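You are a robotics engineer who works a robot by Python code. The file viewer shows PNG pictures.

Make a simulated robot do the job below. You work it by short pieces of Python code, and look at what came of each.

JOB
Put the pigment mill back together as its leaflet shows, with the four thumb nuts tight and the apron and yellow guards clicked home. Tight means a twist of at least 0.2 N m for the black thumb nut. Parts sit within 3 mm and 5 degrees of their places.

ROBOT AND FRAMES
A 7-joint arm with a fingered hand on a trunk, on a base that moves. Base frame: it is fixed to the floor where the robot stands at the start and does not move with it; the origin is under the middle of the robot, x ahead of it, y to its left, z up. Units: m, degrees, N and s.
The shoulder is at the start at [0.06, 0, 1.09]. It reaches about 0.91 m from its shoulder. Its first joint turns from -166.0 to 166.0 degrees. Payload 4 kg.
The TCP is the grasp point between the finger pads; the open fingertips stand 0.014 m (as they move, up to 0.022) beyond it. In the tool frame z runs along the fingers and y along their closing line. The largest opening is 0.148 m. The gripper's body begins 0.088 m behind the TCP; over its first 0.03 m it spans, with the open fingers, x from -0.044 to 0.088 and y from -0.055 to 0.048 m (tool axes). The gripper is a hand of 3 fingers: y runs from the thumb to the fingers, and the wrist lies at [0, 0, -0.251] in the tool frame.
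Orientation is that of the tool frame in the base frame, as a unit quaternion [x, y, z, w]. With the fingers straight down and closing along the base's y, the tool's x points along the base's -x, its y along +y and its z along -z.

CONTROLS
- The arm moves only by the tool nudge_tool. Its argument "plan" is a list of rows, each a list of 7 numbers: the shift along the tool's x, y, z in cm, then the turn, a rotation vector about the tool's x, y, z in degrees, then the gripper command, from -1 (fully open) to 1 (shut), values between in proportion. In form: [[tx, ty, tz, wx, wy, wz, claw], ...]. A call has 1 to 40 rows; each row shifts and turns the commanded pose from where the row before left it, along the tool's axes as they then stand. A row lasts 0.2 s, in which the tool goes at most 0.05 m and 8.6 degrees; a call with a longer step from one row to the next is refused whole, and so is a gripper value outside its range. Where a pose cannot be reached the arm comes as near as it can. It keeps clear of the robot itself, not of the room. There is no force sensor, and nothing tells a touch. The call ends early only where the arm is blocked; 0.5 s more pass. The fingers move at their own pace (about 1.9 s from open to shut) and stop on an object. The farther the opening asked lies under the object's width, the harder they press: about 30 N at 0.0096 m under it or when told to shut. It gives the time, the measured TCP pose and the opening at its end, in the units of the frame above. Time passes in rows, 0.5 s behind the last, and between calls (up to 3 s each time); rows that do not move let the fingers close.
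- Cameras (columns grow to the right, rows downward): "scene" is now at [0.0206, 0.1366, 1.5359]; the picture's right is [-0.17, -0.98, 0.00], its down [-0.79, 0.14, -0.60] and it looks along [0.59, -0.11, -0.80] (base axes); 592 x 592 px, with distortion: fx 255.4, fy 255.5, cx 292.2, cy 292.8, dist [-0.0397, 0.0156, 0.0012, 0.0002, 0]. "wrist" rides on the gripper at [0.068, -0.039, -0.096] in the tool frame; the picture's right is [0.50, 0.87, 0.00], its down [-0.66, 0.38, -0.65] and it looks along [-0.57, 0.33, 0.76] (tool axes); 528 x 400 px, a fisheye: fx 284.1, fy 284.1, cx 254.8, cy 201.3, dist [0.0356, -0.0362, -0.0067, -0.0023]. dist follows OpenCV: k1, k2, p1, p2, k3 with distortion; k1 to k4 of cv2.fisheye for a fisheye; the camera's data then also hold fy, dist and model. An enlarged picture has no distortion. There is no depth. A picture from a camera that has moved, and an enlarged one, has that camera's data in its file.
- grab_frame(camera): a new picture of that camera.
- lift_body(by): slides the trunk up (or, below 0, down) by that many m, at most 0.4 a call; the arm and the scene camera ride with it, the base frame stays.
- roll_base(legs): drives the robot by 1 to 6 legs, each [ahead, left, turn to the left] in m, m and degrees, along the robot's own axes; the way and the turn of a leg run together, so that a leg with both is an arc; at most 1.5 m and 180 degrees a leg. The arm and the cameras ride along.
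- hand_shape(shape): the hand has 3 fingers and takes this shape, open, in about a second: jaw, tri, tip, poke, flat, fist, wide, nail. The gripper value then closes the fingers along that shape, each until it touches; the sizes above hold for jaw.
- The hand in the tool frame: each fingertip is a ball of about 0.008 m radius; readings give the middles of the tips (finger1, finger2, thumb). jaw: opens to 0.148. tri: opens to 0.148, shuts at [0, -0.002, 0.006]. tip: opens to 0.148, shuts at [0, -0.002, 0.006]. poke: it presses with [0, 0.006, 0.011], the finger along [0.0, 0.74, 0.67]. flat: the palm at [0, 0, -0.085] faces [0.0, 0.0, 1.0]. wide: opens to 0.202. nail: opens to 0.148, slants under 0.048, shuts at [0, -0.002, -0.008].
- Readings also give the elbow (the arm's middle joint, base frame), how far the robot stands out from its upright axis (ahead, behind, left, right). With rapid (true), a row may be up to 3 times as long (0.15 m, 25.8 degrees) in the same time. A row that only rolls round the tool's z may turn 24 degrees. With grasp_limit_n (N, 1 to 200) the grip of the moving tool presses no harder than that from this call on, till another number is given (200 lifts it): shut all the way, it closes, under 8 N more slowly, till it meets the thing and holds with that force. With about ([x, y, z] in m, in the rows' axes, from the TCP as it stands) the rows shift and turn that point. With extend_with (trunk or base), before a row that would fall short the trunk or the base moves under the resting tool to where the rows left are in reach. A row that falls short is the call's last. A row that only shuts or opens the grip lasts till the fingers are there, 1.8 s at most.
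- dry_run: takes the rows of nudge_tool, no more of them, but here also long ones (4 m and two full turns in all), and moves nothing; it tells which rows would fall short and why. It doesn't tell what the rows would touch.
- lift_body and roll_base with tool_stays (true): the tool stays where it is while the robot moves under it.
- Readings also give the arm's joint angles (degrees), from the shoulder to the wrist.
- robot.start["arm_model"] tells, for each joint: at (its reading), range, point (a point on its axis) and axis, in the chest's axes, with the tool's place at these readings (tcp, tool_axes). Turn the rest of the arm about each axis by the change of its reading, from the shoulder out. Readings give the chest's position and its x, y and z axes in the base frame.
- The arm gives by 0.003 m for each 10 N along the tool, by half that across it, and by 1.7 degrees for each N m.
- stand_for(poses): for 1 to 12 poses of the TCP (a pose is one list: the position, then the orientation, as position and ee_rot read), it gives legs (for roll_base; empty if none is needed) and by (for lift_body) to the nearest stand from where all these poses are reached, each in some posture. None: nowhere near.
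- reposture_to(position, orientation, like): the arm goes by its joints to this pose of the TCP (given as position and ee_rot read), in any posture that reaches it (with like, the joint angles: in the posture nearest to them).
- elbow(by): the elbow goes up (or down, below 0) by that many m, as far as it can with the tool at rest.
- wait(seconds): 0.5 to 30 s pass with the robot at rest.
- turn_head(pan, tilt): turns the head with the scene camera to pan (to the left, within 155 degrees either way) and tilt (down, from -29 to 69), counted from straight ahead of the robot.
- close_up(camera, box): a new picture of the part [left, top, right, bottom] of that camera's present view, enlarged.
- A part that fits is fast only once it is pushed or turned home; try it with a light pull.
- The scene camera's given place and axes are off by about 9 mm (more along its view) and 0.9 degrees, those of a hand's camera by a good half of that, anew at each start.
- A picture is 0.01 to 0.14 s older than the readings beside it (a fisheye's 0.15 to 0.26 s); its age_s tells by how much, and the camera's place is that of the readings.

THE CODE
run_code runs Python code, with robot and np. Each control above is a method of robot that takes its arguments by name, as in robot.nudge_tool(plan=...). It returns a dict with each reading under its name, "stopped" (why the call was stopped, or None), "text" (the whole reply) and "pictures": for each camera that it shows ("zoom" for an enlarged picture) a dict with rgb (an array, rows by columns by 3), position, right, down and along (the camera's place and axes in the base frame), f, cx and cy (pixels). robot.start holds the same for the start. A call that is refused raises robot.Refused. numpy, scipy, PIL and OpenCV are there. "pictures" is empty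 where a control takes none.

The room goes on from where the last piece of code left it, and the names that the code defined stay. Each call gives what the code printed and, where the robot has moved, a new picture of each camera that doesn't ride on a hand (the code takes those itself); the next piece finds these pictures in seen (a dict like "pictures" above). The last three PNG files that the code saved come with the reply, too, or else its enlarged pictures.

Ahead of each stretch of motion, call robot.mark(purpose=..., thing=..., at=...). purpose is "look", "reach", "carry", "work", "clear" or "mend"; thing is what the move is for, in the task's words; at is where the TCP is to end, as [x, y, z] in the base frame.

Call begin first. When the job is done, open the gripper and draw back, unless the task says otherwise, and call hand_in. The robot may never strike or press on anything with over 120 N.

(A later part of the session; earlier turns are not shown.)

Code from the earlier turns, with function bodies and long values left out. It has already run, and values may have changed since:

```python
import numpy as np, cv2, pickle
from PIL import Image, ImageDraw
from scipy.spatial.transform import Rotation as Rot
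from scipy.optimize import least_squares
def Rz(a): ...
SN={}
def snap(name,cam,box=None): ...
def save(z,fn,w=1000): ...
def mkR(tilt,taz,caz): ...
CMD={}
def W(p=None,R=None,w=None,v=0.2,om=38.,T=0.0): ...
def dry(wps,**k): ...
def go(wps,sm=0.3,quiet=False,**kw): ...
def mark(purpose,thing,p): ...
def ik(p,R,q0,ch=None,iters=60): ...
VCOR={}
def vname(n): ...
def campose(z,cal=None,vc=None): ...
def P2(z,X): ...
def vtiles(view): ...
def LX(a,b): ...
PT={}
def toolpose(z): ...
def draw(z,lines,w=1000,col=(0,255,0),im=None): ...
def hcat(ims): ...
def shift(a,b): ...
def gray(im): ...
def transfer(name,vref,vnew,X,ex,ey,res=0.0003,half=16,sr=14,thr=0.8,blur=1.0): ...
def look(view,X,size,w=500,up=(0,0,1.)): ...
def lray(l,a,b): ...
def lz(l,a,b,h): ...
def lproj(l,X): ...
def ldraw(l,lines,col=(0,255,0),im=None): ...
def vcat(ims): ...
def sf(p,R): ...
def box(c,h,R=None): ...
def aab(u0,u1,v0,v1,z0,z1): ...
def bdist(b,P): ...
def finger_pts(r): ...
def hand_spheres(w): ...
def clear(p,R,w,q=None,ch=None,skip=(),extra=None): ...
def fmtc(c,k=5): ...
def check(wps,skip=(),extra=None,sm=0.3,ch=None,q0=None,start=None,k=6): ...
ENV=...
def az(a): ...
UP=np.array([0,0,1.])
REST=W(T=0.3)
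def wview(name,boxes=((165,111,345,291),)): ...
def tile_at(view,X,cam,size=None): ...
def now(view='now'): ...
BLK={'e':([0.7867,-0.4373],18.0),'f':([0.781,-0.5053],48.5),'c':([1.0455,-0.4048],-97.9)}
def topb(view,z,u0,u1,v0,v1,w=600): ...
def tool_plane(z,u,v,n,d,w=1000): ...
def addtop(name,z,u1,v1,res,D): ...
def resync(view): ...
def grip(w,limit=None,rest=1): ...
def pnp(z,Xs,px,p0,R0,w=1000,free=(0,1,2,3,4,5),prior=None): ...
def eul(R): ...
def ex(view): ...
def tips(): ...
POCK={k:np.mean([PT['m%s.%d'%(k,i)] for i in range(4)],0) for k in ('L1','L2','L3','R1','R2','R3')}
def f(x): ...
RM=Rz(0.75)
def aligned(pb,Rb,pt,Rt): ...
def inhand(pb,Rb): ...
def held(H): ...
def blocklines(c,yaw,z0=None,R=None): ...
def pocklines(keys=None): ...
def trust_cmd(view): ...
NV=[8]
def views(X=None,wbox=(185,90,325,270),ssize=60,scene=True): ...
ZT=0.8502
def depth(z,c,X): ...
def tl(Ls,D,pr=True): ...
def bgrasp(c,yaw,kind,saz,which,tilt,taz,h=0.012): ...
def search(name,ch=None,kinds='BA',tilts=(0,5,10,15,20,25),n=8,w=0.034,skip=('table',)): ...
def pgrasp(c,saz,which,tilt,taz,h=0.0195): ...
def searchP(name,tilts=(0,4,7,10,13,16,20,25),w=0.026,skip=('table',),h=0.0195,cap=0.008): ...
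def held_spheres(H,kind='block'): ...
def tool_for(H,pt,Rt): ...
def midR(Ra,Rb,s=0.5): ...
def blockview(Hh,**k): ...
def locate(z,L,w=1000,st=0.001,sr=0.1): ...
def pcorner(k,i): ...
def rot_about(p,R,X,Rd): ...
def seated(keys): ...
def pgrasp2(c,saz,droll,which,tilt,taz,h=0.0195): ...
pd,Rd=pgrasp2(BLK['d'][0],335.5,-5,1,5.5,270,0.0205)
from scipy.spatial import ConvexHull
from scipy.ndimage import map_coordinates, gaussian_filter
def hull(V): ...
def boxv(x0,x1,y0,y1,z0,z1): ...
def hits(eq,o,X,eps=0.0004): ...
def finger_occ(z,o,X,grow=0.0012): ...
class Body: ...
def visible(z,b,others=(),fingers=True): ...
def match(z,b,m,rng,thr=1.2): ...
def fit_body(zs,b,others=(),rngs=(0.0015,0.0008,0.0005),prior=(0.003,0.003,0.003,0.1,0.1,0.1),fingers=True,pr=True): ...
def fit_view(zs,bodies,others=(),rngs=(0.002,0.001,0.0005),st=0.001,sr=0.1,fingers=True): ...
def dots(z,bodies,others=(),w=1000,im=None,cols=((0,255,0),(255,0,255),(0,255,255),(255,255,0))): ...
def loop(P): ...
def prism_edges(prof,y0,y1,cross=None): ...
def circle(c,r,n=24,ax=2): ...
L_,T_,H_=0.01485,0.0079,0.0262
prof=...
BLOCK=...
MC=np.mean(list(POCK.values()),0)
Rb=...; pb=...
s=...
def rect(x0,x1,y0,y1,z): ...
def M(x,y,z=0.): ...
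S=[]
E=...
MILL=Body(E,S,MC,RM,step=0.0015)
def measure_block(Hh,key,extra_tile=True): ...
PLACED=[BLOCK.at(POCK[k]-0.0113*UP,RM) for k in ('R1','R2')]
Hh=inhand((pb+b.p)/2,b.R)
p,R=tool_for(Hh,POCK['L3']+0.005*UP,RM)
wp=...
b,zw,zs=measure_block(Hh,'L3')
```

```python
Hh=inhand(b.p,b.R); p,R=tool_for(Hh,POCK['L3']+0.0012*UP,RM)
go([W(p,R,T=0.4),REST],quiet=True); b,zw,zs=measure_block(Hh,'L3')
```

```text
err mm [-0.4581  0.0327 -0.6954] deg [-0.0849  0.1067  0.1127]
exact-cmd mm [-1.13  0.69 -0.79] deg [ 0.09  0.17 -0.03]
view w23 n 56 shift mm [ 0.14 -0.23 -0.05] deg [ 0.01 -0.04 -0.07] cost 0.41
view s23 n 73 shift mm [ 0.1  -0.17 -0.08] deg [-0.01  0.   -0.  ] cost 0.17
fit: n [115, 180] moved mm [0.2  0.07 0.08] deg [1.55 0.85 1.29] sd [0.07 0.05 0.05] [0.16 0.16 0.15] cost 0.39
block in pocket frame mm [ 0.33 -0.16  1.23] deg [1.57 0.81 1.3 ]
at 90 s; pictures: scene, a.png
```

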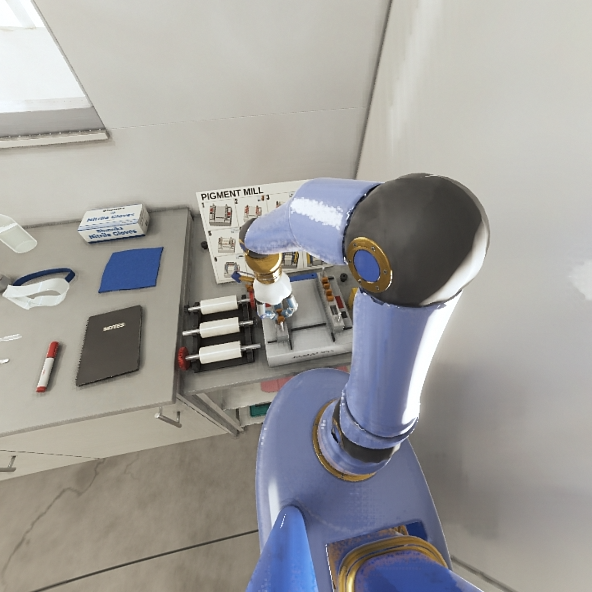

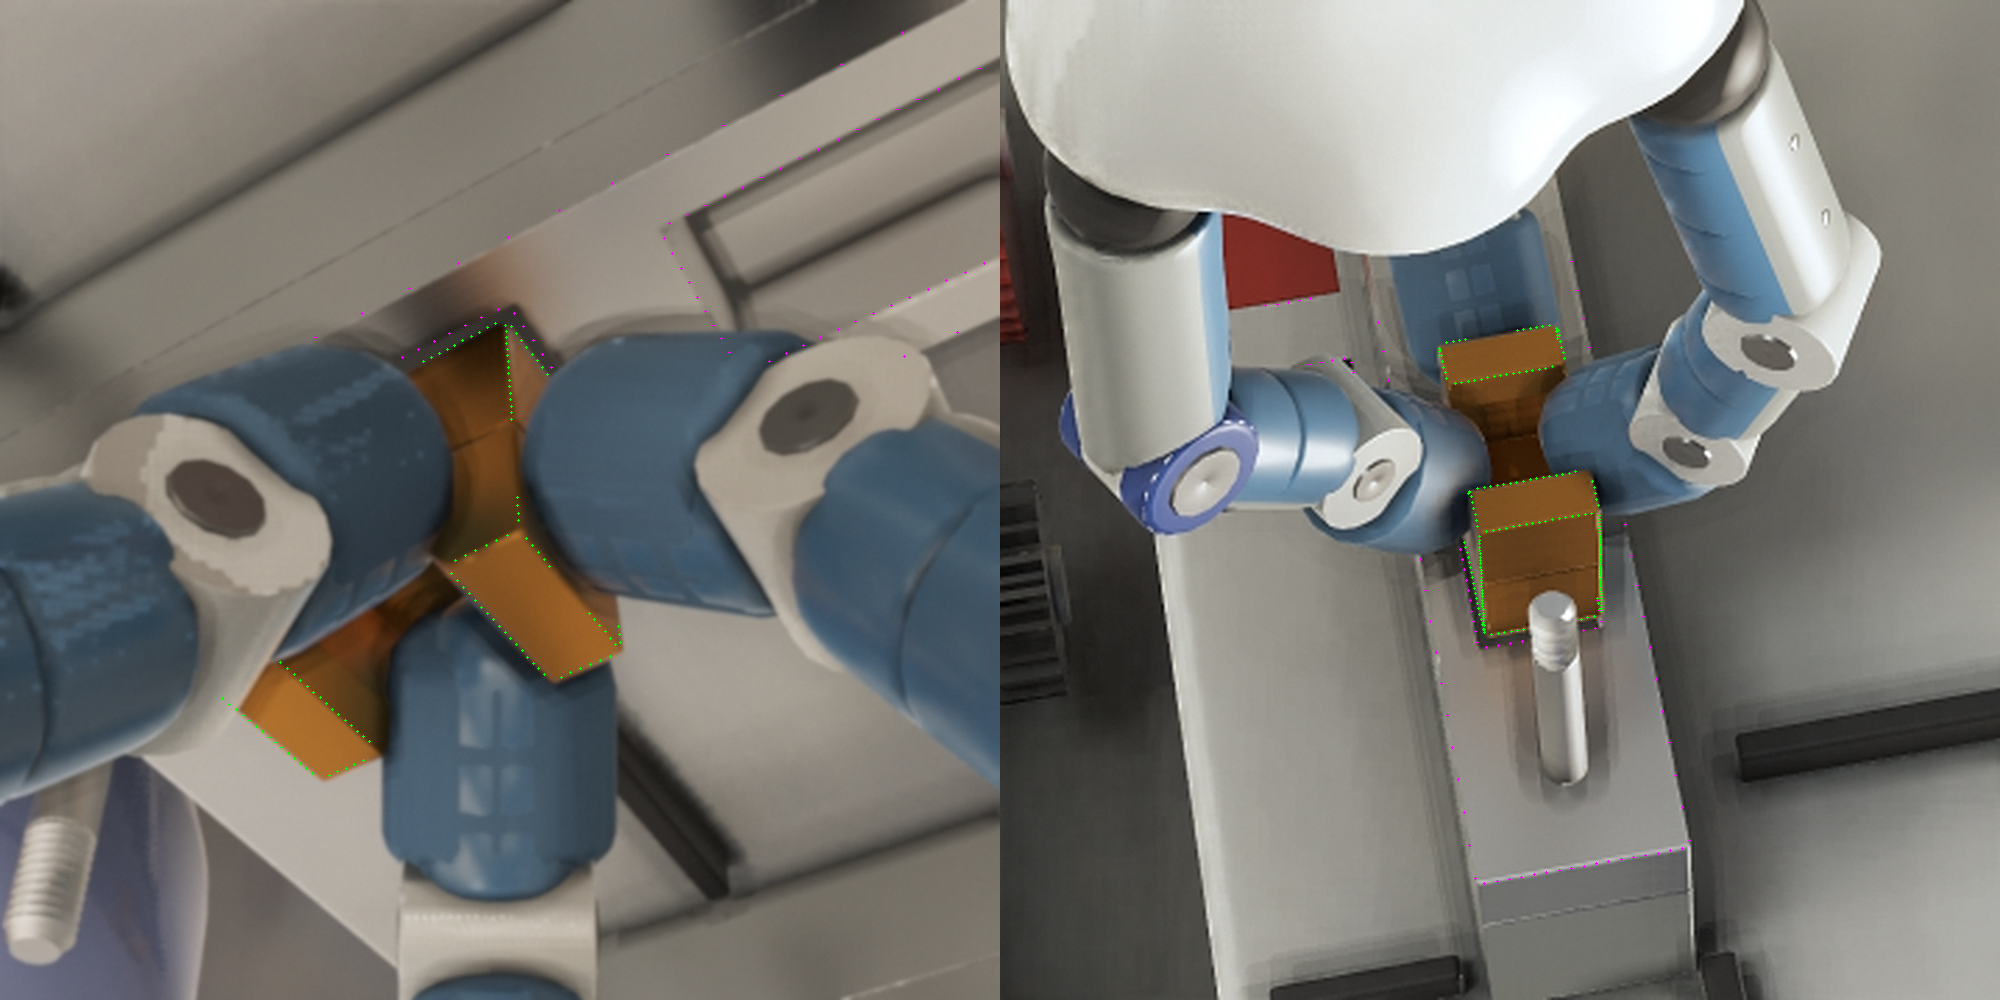

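```python
Hh=inhand(b.p,b.R); p,R=tool_for(Hh,POCK['L3']+0.001*UP,RM)
go([W(p,R,T=0.2),W(p-0.005*UP,T=0.4),REST],quiet=True)
zw,zs=views(X=POCK['L3']+0.01*UP,ssize=50); b=BLOCK.at(*held(Hh)); hcat([dots(z,[b,MILL],PLACED) for z in (zw,zs)]).save('a.png')
```

```text
err mm [-0.6756  0.6139 -0.5492] deg [ 0.0033 -0.2944 -0.0653]
exact-cmd mm [0.75 0.3  0.64] deg [ 0.   -0.14 -0.01]
at 91 s; pictures: scene, a.png
```

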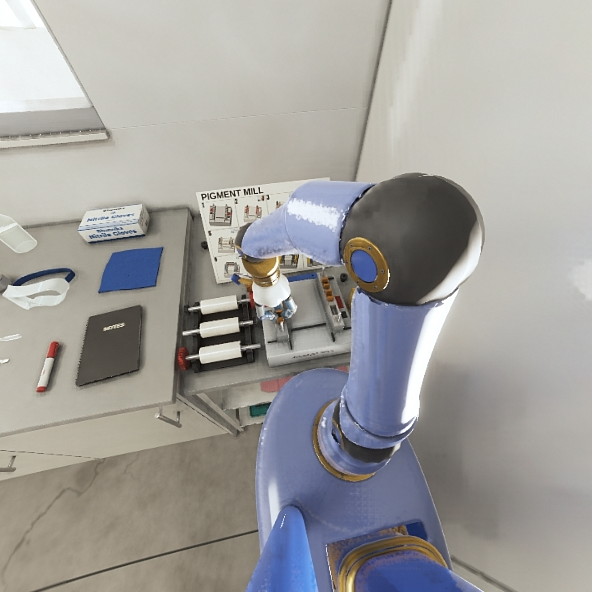

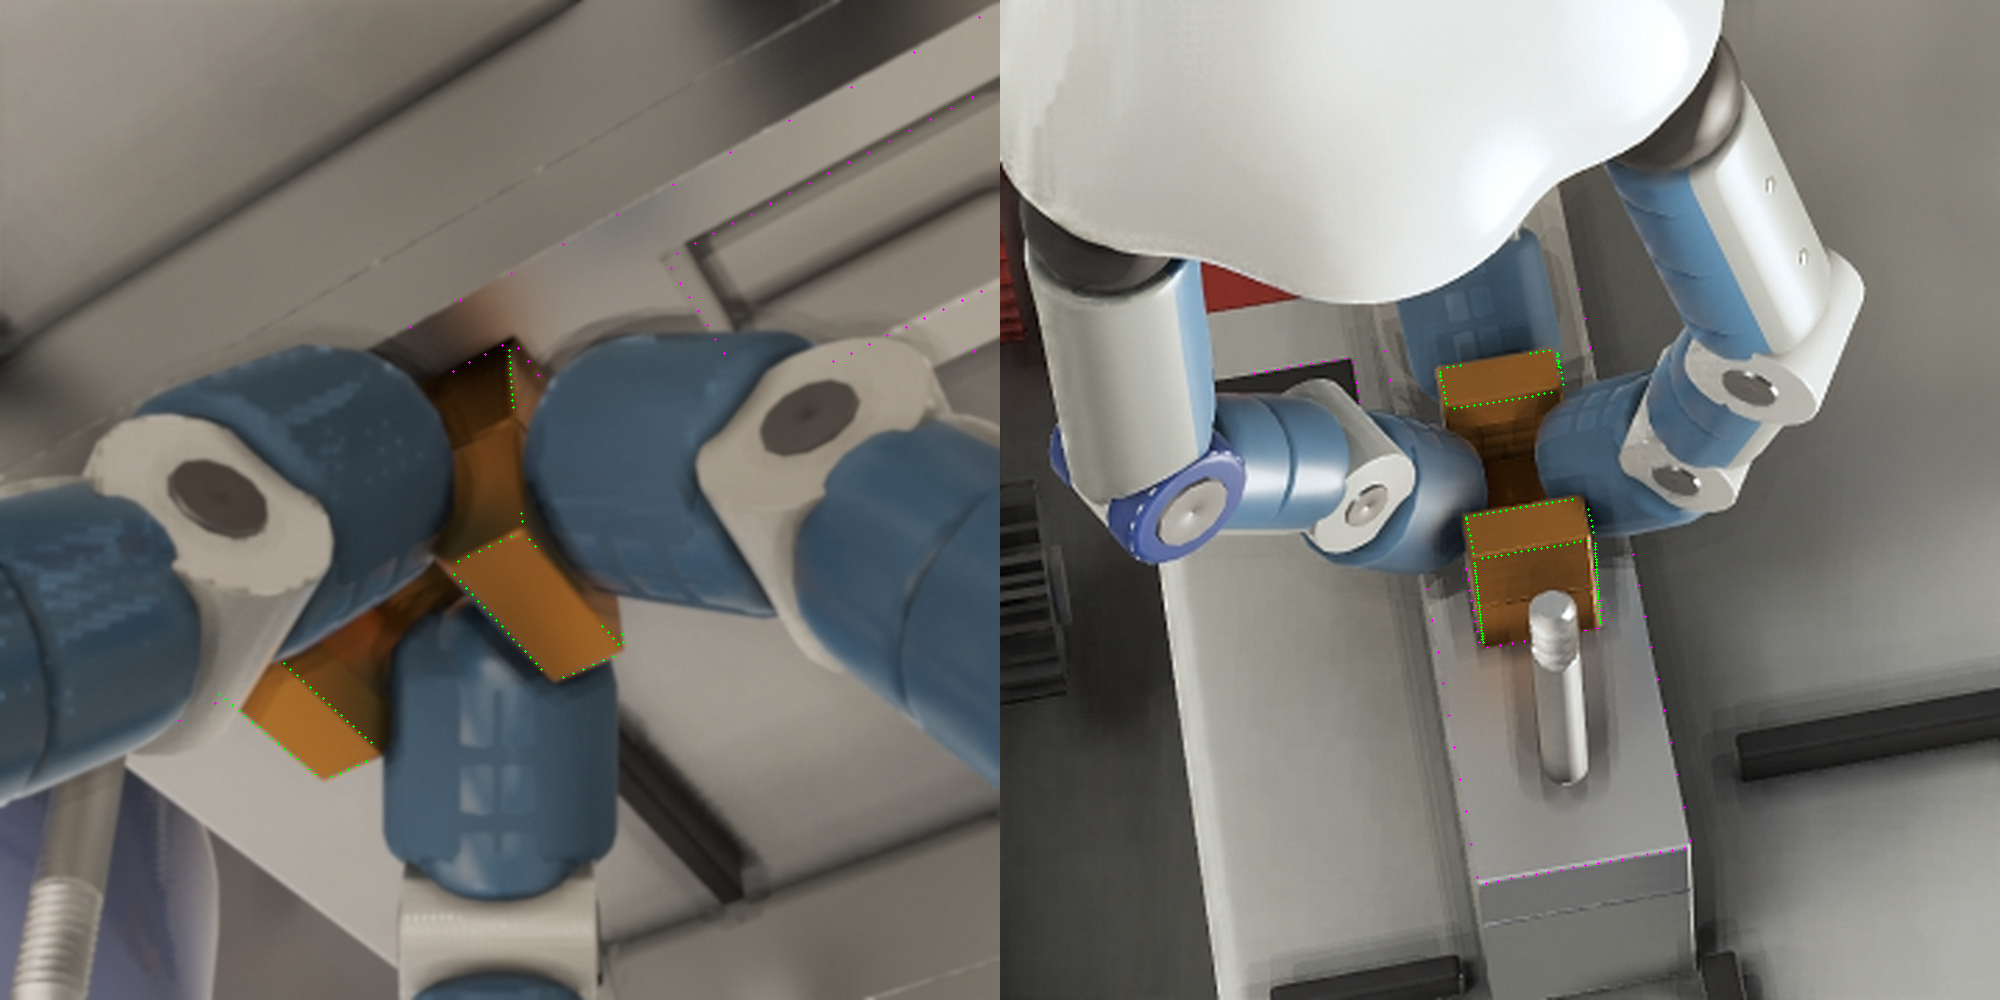

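```python
go([W(CMD['p']-0.0045*UP,T=0.3)],quiet=True)
mark('clear','bearing block',CMD['p']+0.03*UP)
grip(0.028,rest=0)
go([W(CMD['p']+0.035*UP,v=0.1),REST],quiet=True)
PLACED.append(BLOCK.at(POCK['L3']-0.0113*UP,RM)); ENV['blkL3']=box(POCK['L3']+0.0075*UP,[0.015,0.008,0.0075],RM)
zw,zs=views(X=POCK['L3']+0.01*UP,ssize=50); hcat([dots(z,[PLACED[-1],MILL]) for z in (zw,zs)]).save('a.png')
zc=[z for z in vtiles('w3')+vtiles('s3')+vtiles('w1') if z['f']>1000 and visible(z,BLOCK.at([1.046,-0.405,ZT],Rz(-97.9)),fingers=False).sum()>150]
bc=fit_body(zc,BLOCK.at([1.046,-0.405,ZT],Rz(-97.9)),fingers=False); print(bc.p,eul(bc.R)); BLK['c']=(bc.p[:2],eul(bc.R)[2])
yc=BLK['c'][1]
for kind,saz in (('B',yc-90),('P',yc),('P',yc+180)):
  for which in range(3):
    for tilt,taz in ((17,-8),(20,-8),(20,-25),(24,-8)):
        p,R,hs=bgrasp(BLK['c'][0],yc,'B',saz,which,tilt,taz,0.0115) if kind=='B' else pgrasp(BLK['c'][0],saz,which,tilt,taz)
        caz=(saz-(60,-60,180)[which])%360; q,e=ik(p,R,[15,75,0,25,0,60,(120-15-caz+180)%360-180])
        print(kind,round(saz%360),which,'caz',round(caz),tilt,taz,'ik %.1f'%(e*1000),q[[3,6]].round(),hs.round(4),fmtc(clear(p,R,0.034,q,skip=('table',)),3))
```

```text
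err mm [ 0.8541  0.6088 -0.6492] deg [ 0.0033 -0.2944 -0.0653]
t 93.1 width 0.0304 r [0.0242 0.0223 0.0223] z [0.0061 0.0061 0.0064] None
err mm [-0.561  -0.3279  0.9508] deg [ 0.0981 -0.1633 -0.074 ]
exact-cmd mm [-0.26 -0.04  0.58] deg [ 0.04 -0.14 -0.02]
fit: n [265, 305, 299, 292] moved mm [ 0.76 -0.3   0.34] deg [-0.06 -0.44 -0.87] sd [0.07 0.07 0.11] [0.16 0.19 0.16] cost 0.26
[ 1.0468 -0.4053  0.8505] [  0.44   0.   -98.77]
B 171 0 caz 111 17 -8 ik 0.0 [28. -7.] [0.0115 0.0203 0.0202] leaflet 4(cam), hopper 5(th), hoptab 16(th)
B 171 0 caz 111 20 -8 ik 0.0 [40. -8.] [0.0115 0.0218 0.0217] leaflet 2(cam), hopper 3(th), hoptab 16(th)
B 171 0 caz 111 20 -25 ik 0.0 [39. -3.] [0.0115 0.0197 0.023 ] leaflet -6(cam), hopper 7(th), hoptab 17(th)
B 171 0 caz 111 24 -8 ik 0.0 [50. -8.] [0.0115 0.0238 0.0236] leaflet -2(cam), hopper 1(th), hopperlow 14(th)
B 171 1 caz 231 17 -8 ik 0.0 [  28. -127.] [0.0202 0.0115 0.0203] hopper 5(f1), hoptab 16(f1), hopperlow 19(f1)
B 171 1 caz 231 20 -8 ik 0.0 [  40. -128.] [0.0217 0.0115 0.0218] hopper 3(f1), hoptab 16(f1), hopperlow 17(f1)
B 171 1 caz 231 20 -25 ik 0.0 [  39. -123.] [0.023  0.0115 0.0197] hopper 7(f1), leaflet 7(wrist), hoptab 17(f1)
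B 171 1 caz 231 24 -8 ik 0.0 [  50. -128.] [0.0236 0.0115 0.0238] hopper 1(f1), hopperlow 14(f1), hoptab 16(f1)
B 171 2 caz 351 17 -8 ik 0.0 [ 28. 113.] [0.0203 0.0202 0.0115] hopper 5(f2), hoptab 16(f2), hopperlow 19(f2)
B 171 2 caz 351 20 -8 ik 0.0 [ 40. 112.] [0.0218 0.0217 0.0115] hopper 3(f2), hoptab 16(f2), hopperlow 17(f2)
B 171 2 caz 351 20 -25 ik 0.0 [ 39. 117.] [0.0197 0.023  0.0115] hopper 7(f2), leaflet 7(wrist), hoptab 17(f2)
B 171 2 caz 351 24 -8 ik 0.0 [ 50. 112.] [0.0238 0.0236 0.0115] hopper 1(f2), hopperlow 14(f2), hoptab 16(f2)
P 261 0 caz 201 17 -8 ik 0.0 [ 32. -98.] [0.0194 0.0162 0.0228] hopper 22(f1), hoptab 23(f1), hopperlow 32(f1)
P 261 0 caz 201 20 -8 ik 0.0 [ 42. -99.] [0.0194 0.0157 0.0234] hopper 21(f1), hoptab 23(f1), hopperlow 30(f1)
P 261 0 caz 201 20 -25 ik 0.0 [ 42. -94.] [0.0207 0.0152 0.0226] leaflet 16(wrist), hoptab 23(f1), hopper 25(f1)
P 261 0 caz 201 24 -8 ik 0.0 [ 52. -99.] [0.0194 0.015  0.0241] hopper 20(f1), hoptab 23(f1), hopperlow 29(f1)
P 261 1 caz 321 17 -8 ik 0.0 [ 32. 142.] [0.0228 0.0194 0.0162] hopper 22(f2), hoptab 23(f2), hopperlow 32(f2)
P 261 1 caz 321 20 -8 ik 0.0 [ 42. 141.] [0.0234 0.0194 0.0157] hopper 21(f2), hoptab 23(f2), hopperlow 30(f2)
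P 261 1 caz 321 20 -25 ik 0.0 [ 42. 146.] [0.0226 0.0207 0.0152] leaflet 16(wrist), hoptab 23(f2), hopper 25(f2)
P 261 1 caz 321 24 -8 ik 0.0 [ 52. 141.] [0.0241 0.0194 0.015 ] hopper 20(f2), hoptab 23(f2), hopperlow 29(f2)
P 261 2 caz 81 17 -8 ik 0.0 [32. 22.] [0.0162 0.0228 0.0194] leaflet 14(cam), hopper 22(th), hoptab 23(th)
P 261 2 caz 81 20 -8 ik 0.0 [42. 21.] [0.0157 0.0234 0.0194] leaflet 10(cam), hopper 21(th), hoptab 23(th)
P 261 2 caz 81 20 -25 ik 0.0 [42. 26.] [0.0152 0.0226 0.0207] leaflet 6(cam), hoptab 23(th), hopper 25(th)
P 261 2 caz 81 24 -8 ik 0.0 [52. 21.] [0.015  0.0241 0.0194] leaflet 6(cam), hopper 20(th), hoptab 23(th)
P 81 0 caz 21 17 -8 ik 0.0 [34. 83.] [0.0196 0.0228 0.0162] hopper 4(f2), hoptab 11(f2), hopperlow 18(f2)
P 81 0 caz 21 20 -8 ik 0.0 [43. 83.] [0.0196 0.0233 0.0156] hopper 1(f2), hoptab 10(f2), hopperlow 15(f2)
P 81 0 caz 21 20 -25 ik 0.0 [43. 88.] [0.0183 0.0238 0.0164] leaflet -0(wrist), hopper 3(f2), hoptab 12(f2)
P 81 0 caz 21 24 -8 ik 0.0 [53. 82.] [0.0196 0.024  0.0149] hopper -3(f2), hoptab 9(f2), hopperlow 11(f2)
P 81 1 caz 141 17 -8 ik 0.0 [ 34. -37.] [0.0162 0.0196 0.0228] leaflet -13(cam), hopper 4(th), hoptab 11(th)
P 81 1 caz 141 20 -8 ik 0.0 [ 43. -37.] [0.0156 0.0196 0.0233] leaflet -14(cam), hopper 1(th), hoptab 10(th)
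P 81 1 caz 141 20 -25 ik 0.0 [ 43. -32.] [0.0164 0.0183 0.0238] leaflet -11(cam), hopper 3(th), hoptab 12(th)
P 81 1 caz 141 24 -8 ik 0.0 [ 53. -38.] [0.0149 0.0196 0.024 ] leaflet -15(cam), hopper -3(th), hoptab 9(th)
P 81 2 caz 261 17 -8 ik 0.0 [  34. -157.] [0.0228 0.0162 0.0196] hopper 4(f1), hoptab 11(f1), hopperlow 18(f1)
P 81 2 caz 261 20 -8 ik 0.0 [  43. -157.] [0.0233 0.0156 0.0196] hopper 1(f1), hoptab 10(f1), hopperlow 15(f1)
P 81 2 caz 261 20 -25 ik 0.0 [  43. -152.] [0.0238 0.0164 0.0183] leaflet -0(wrist), hopper 3(f1), hoptab 12(f1)
P 81 2 caz 261 24 -8 ik 0.0 [  53. -158.] [0.024  0.0149 0.0196] hopper -3(f1), hoptab 9(f1), hopperlow 11(f1)
at 94 s; pictures: scene, a.png
```

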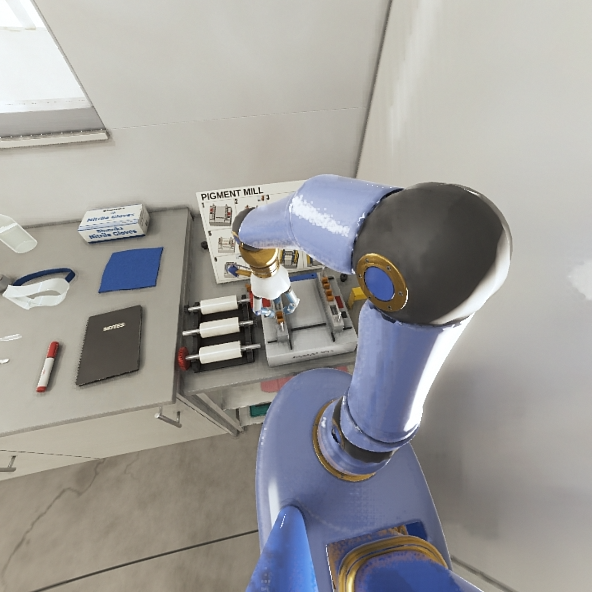

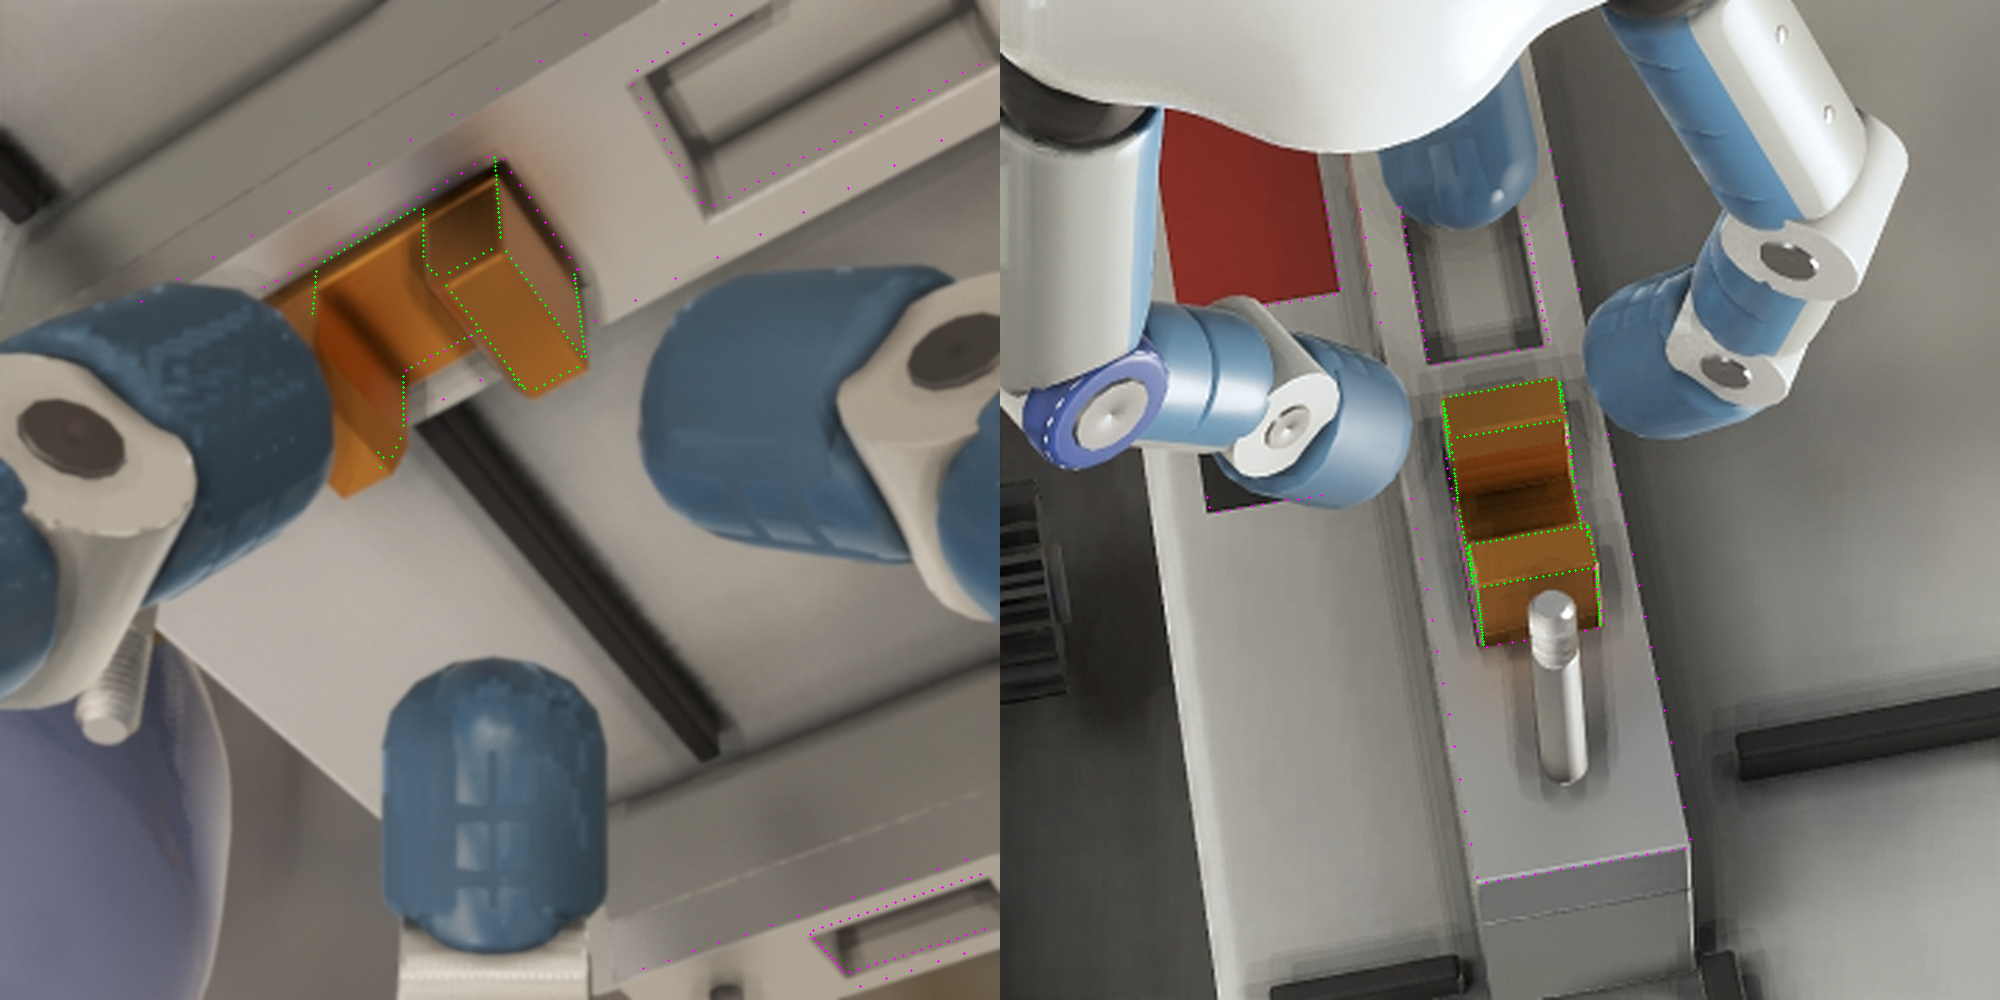

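```python
pc,Rc_,hs=pgrasp(BLK['c'][0],yc%360,1,17,-2); print(pc,hs)
mark('reach','bearing block',pc)
wp=[W(CMD['p']+np.array([0.02,-0.03,0.05]),v=0.18),W([0.82,-0.40,1.05],mkR(10,-5,0),0.028),W([0.98,-0.44,0.99],Rc_),W(pc+np.array([-0.004,-0.004,0.055]),v=0.15),W(pc+0.028*UP,v=0.1),REST]
check(wp,skip=('table',)); dry(wp)
```

```text
[ 1.0442 -0.4132  0.874 ] [0.023  0.0191 0.0165]
23 rows; ik err 0.0 mm q end [ 14.  72. -11.  28.  16.  64. 138.] | blkL3 22(th@0), studL3 25(f2@0), hopper 32(f2@22), leaflet 35(palm@20), railL 35(th@0), hoptab 38(f2@22)
23 rows: every row is in reach
fingertips at the last pose, as now bent (base frame): [[1.109, -0.219, 0.896], [1.088, -0.186, 0.892], [1.125, -0.185, 0.903]]
at 94 s; pictures: scene
```

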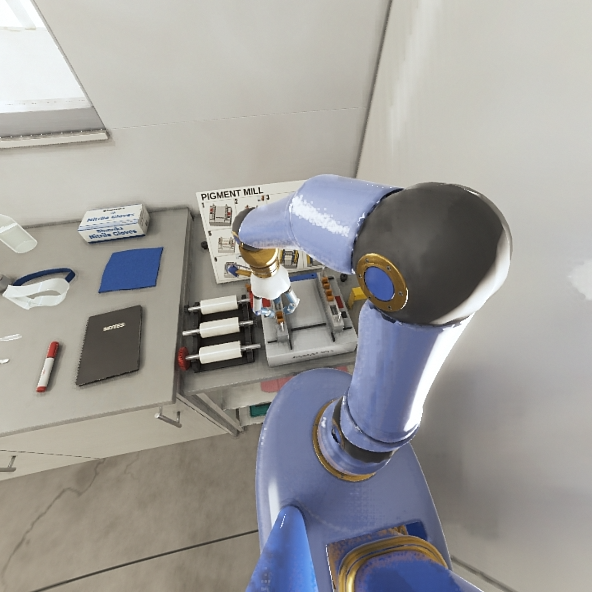

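```python
s=r'''
def see_block(name,scene=True):
    c,yaw=BLK[name]; b=BLOCK.at(np.r_[c,ZT],Rz(yaw)); zw,zs=views(X=b.p,scene=scene)
    b2=fit_body([zw],b,prior=(0.003,0.003,0.0002,0.003,0.003,0.1),rngs=(0.002,0.001,0.0005))
    hcat([dots(z,[b2]) for z in (zw,zs) if z is not None]).save('a.png'); return b2,b2.p-b.p
'''
open('lib.py','a').write(s); exec(s)
go(wp); bc2,dc=see_block('c')
```

```text
err mm [-2.3354 -0.2641 -0.7034] deg [ 0.1451 -0.2636  0.2755]
t 99.0 stopped None p [ 1.0419 -0.4134  0.9013] z [ 0.2966 -0.0064 -0.955 ] y [-0.889  -0.3671 -0.2737] w 0.0296 jaw
  q [14.1, 71.2, -10.3, 29.4, 15.7, 63.5, 137.3] elbow [ 0.6613 -0.3093  1.162 ] tips [[0.0211, 0.0119, 0.0061], [-0.0195, 0.0109, 0.0061], [0.0003, -0.0223, 0.0064]]
exact-cmd mm [-1.29  1.04 -0.19] deg [ 0.15 -0.24  0.12]
fit: n [208] moved mm [ 0.3   0.56 -0.29] deg [-0.12 -0.02  0.28] sd [0.04 0.08 0.17] [0.14 0.12 0.15] cost 0.39
at 99 s; pictures: scene, a.png
```

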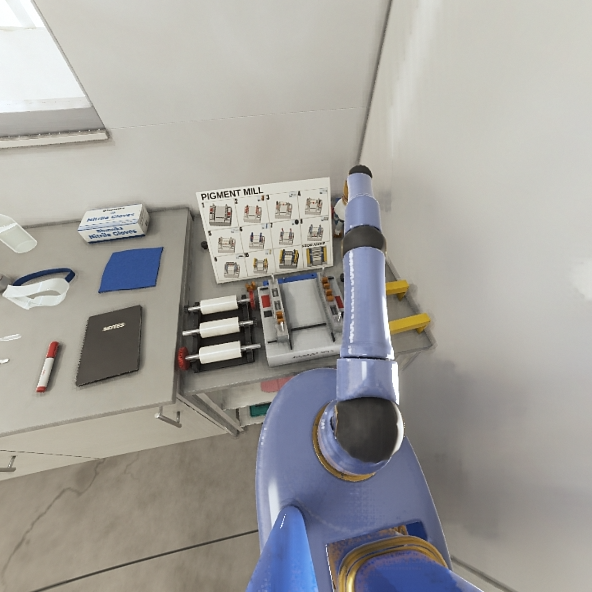

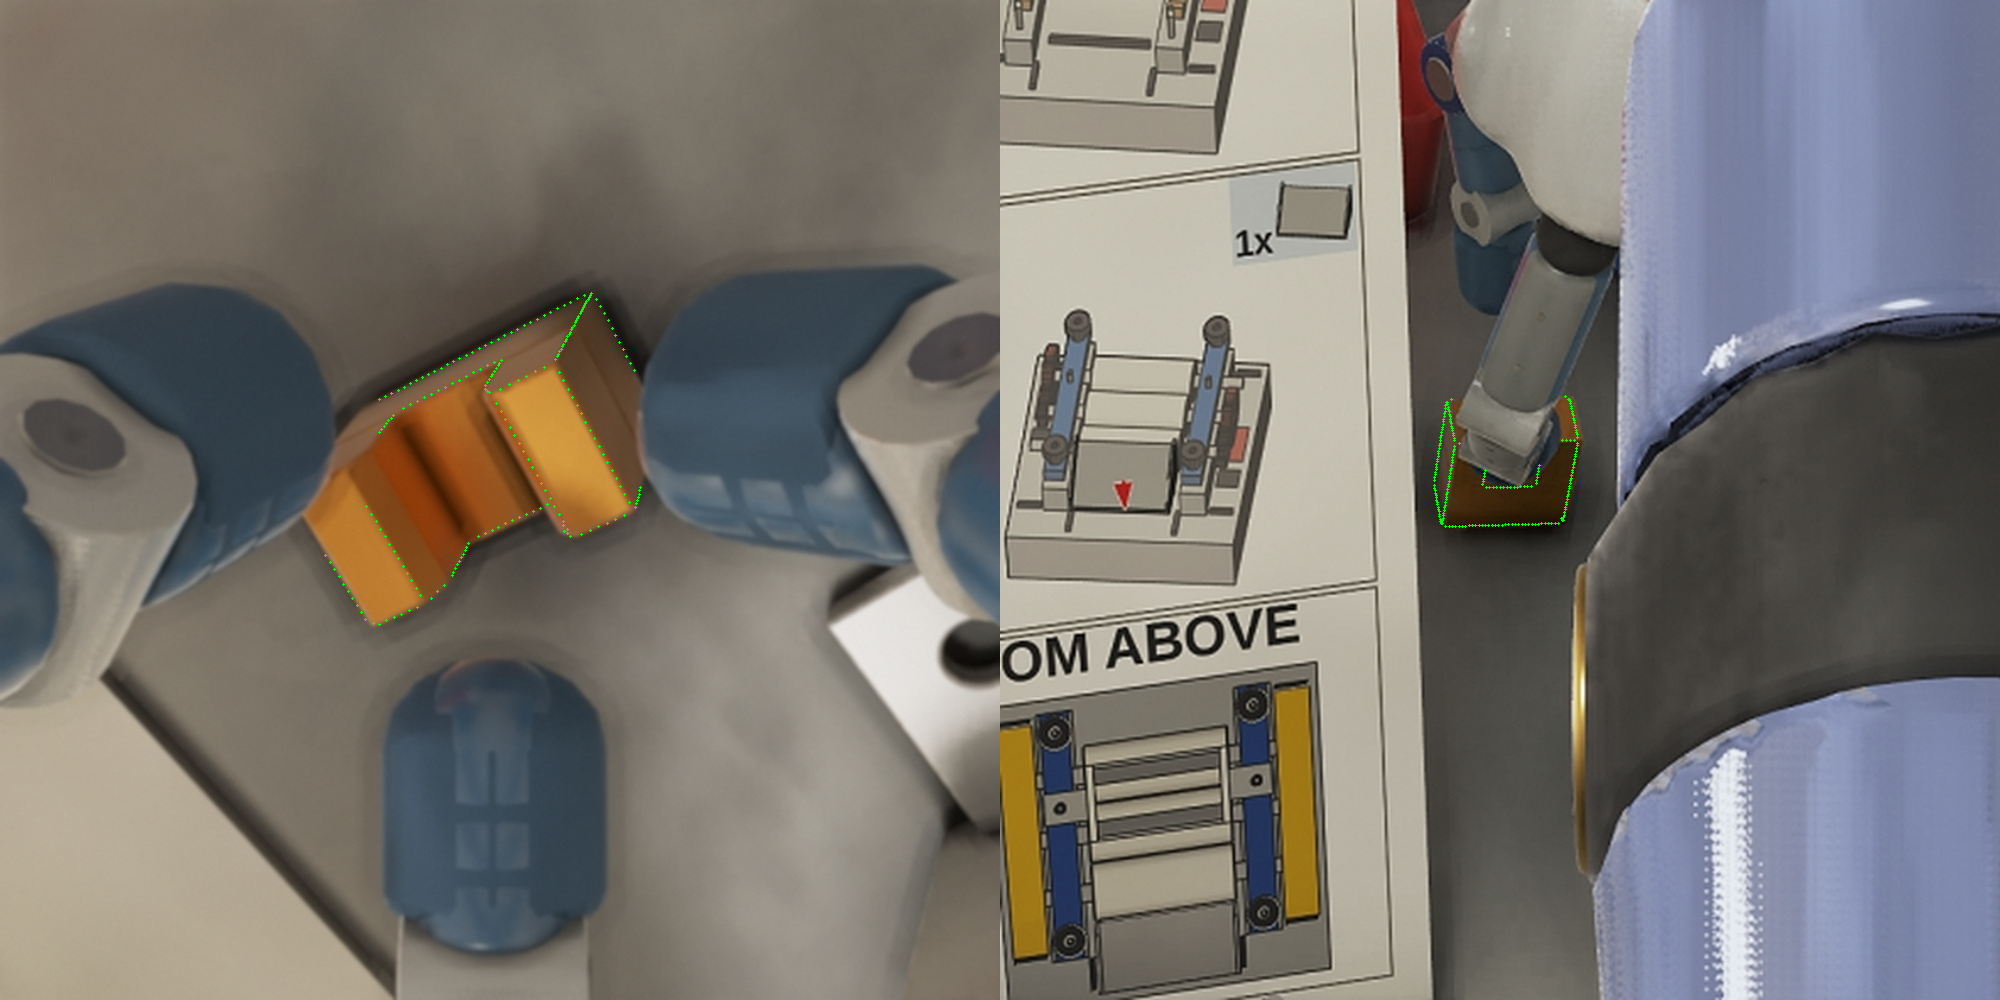

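```python
save(SN['w%d'%NV[0]],'c.png')
dc[2]=0
go([W(pc+dc-0.0005*UP,v=0.06)],quiet=True); grip(0,10)
Hh=inhand(np.r_[bc2.p[:2],ZT],bc2.R)
mark('carry','bearing block',POCK['L2']+0.016*UP)
go([W(CMD['p']+0.025*UP,v=0.08),W(CMD['p']+np.array([-0.02,-0.012,0.07]),v=0.14),REST],quiet=True); tips()
zw,zs=views(scene=False); b=BLOCK.at(*held(Hh)); b2=fit_body([zw],b,rngs=(0.003,0.002,0.001,0.0005),prior=(0.002,0.002,0.002,0.15,0.15,0.15)); hcat([dots(zw,[b]),dots(zw,[b2])]).save('a.png')
```

```text
err mm [-1.2706  1.351  -0.4034] deg [ 0.1451 -0.2636  0.2755]
t 101.4 width 0.0142 r [0.0123 0.0119 0.0132] z [0.0049 0.0042 0.0049] None
err mm [-1.1209  0.5516  0.1966] deg [ 0.1451 -0.2636  0.2755]
w 0.0147 r [0.0125 0.0106 0.0149] z [0.004  0.005  0.0046]
exact-cmd mm [-0.46 -0.33  0.92] deg [ 0.13 -0.2   0.21]
fit: n [48] moved mm [-0.61  0.69  1.26] deg [2.81 3.54 2.68] sd [0.2  0.92 0.87] [1.09 0.71 0.46] cost 0.53
at 103 s; pictures: scene, c.png, a.png
```

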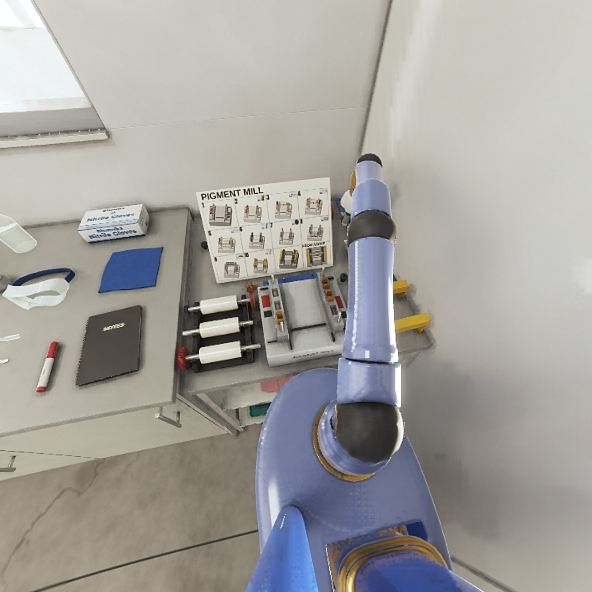

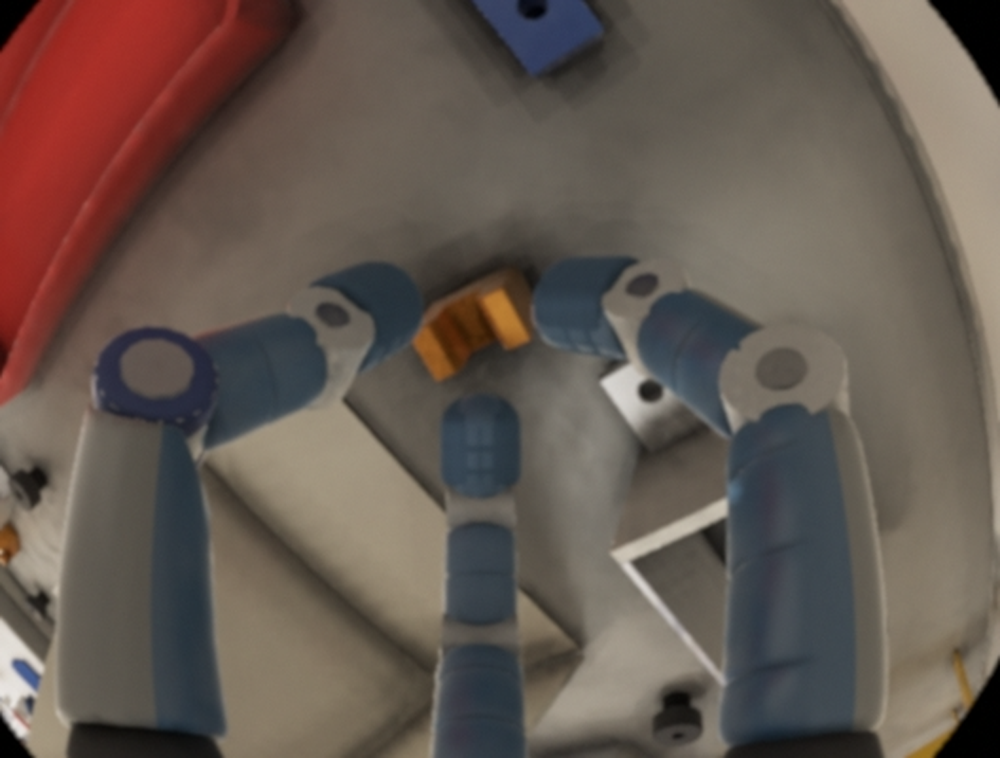

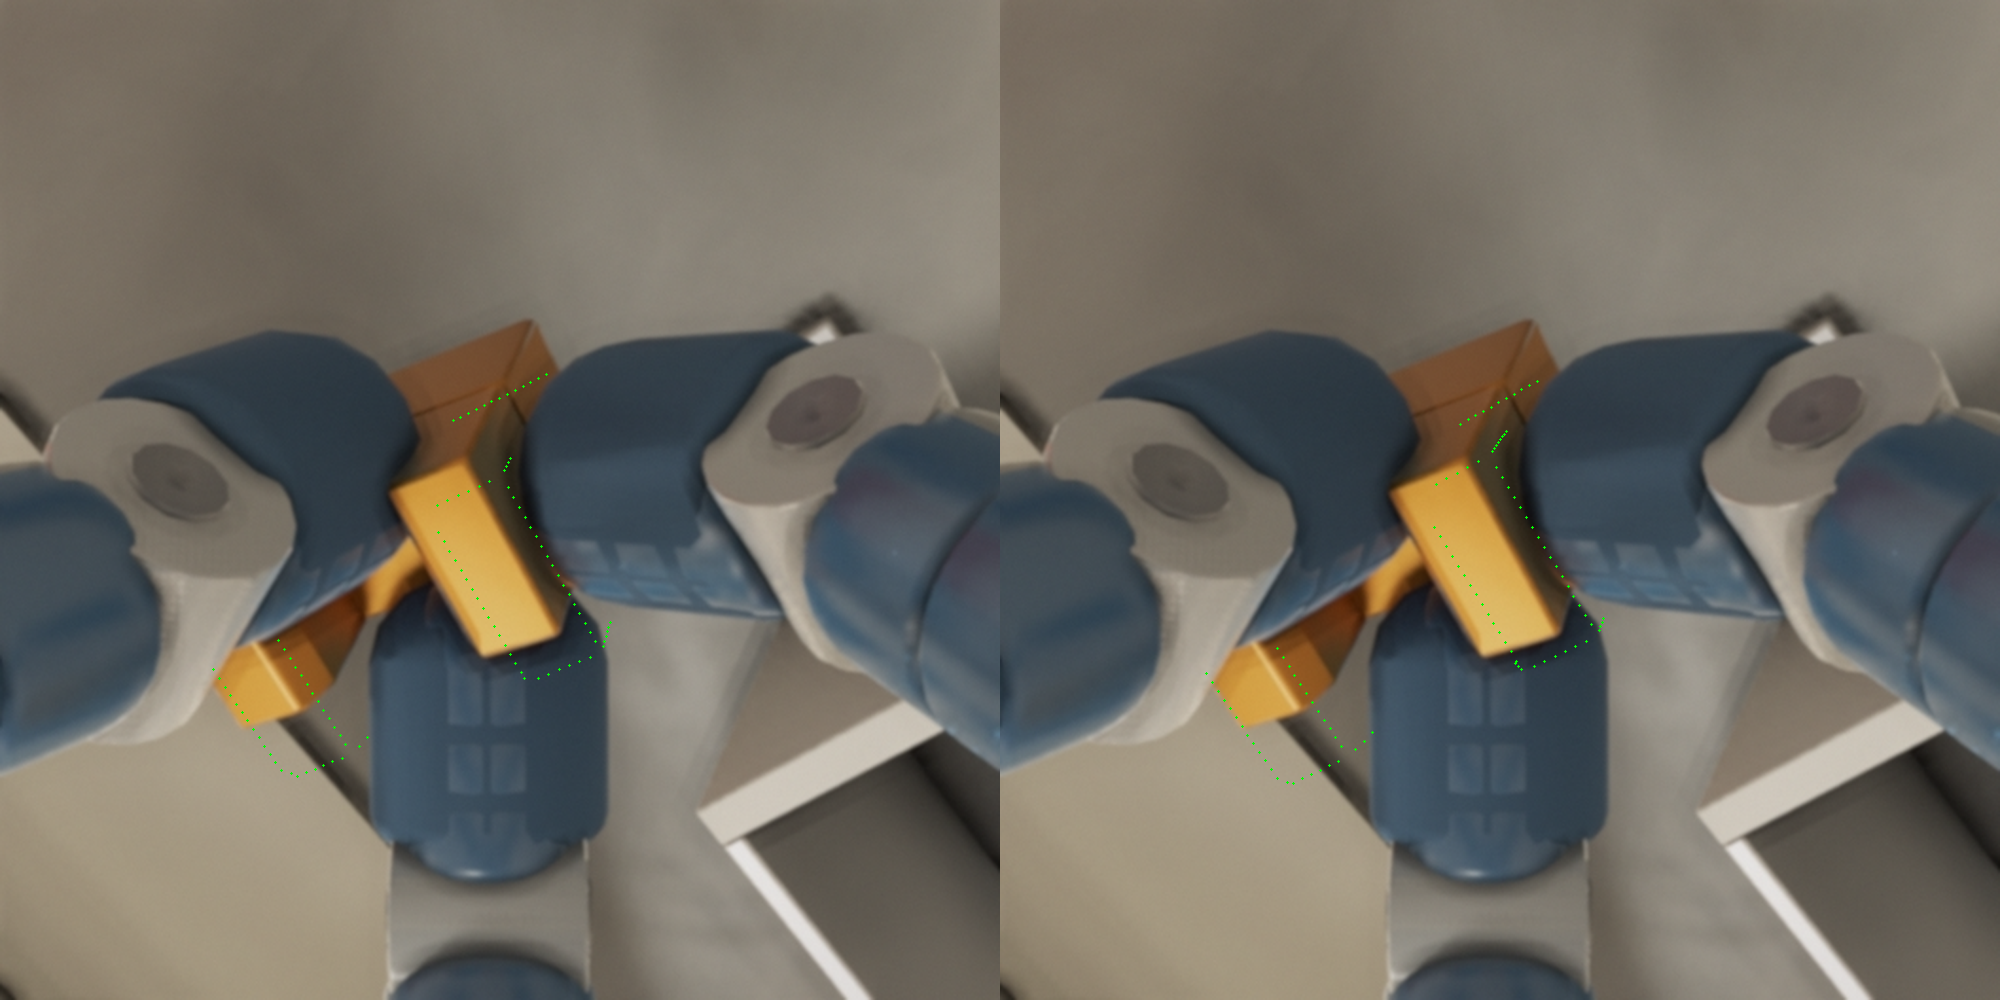

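```python
pb,Rb=pnp(zw,[(L_,T_,0),(L_,T_,.012),(L_,T_,H_),(.0083,T_,H_),(.0083,-T_,H_),(L_,-T_,H_),(-L_,-T_,H_),(-.0083,-T_,H_)],[(531,320),(503,386),(466,459),(391,492),(483,657),(558,634),(246,727),(300,707)],*held(Hh),prior=[0.001,0.001,0.001,1,1,1])
print(pb-held(Hh)[0],eul(Rb)); Hh=inhand(pb,Rb)
v=vname(zw['name']); save(snap(v+'_bk','wrist',[0,150,330,400]),'b.png'); save(SN[v],'c.png')
p,R=tool_for(Hh,POCK['L2']+0.006*UP,RM); print(R[:,2])
wp=[W([0.93,-0.43,1.0],v=0.2),W([0.80,-0.33,1.06],midR(CMD['R'],R,0.45),v=0.22),W(p+np.array([0.0,-0.03,0.065]),R,v=0.22),W(p+0.035*UP,v=0.12),W(p,v=0.08),REST]
check(wp,skip=('table',),extra=held_spheres(Hh)); print(fmtc(clear(p-0.013*UP,R,0.028)))
```

```text
pnp res mm [0.26 0.43 0.26 0.21 0.08 0.12 0.32 0.54]
[ 0.0062 -0.0005 -0.0011] [   6.34   -3.53 -103.52]
[-0.1196  0.1781 -0.9767]
24 rows; ik err 0.0 mm q end [  7.  14.  18. 116.   8.  56.  61.] | railL 5(held@23), blkL3 14(held@23), studL1 19(f1@23), studR1 33(held@12), mill 42(held@23), leaflet 42(palm@0)
railL 1(f1), studL1 5(f1), blkL3 20(th), mill 38(f2), rollers 61(th)
at 103 s; pictures: b.png, c.png
```

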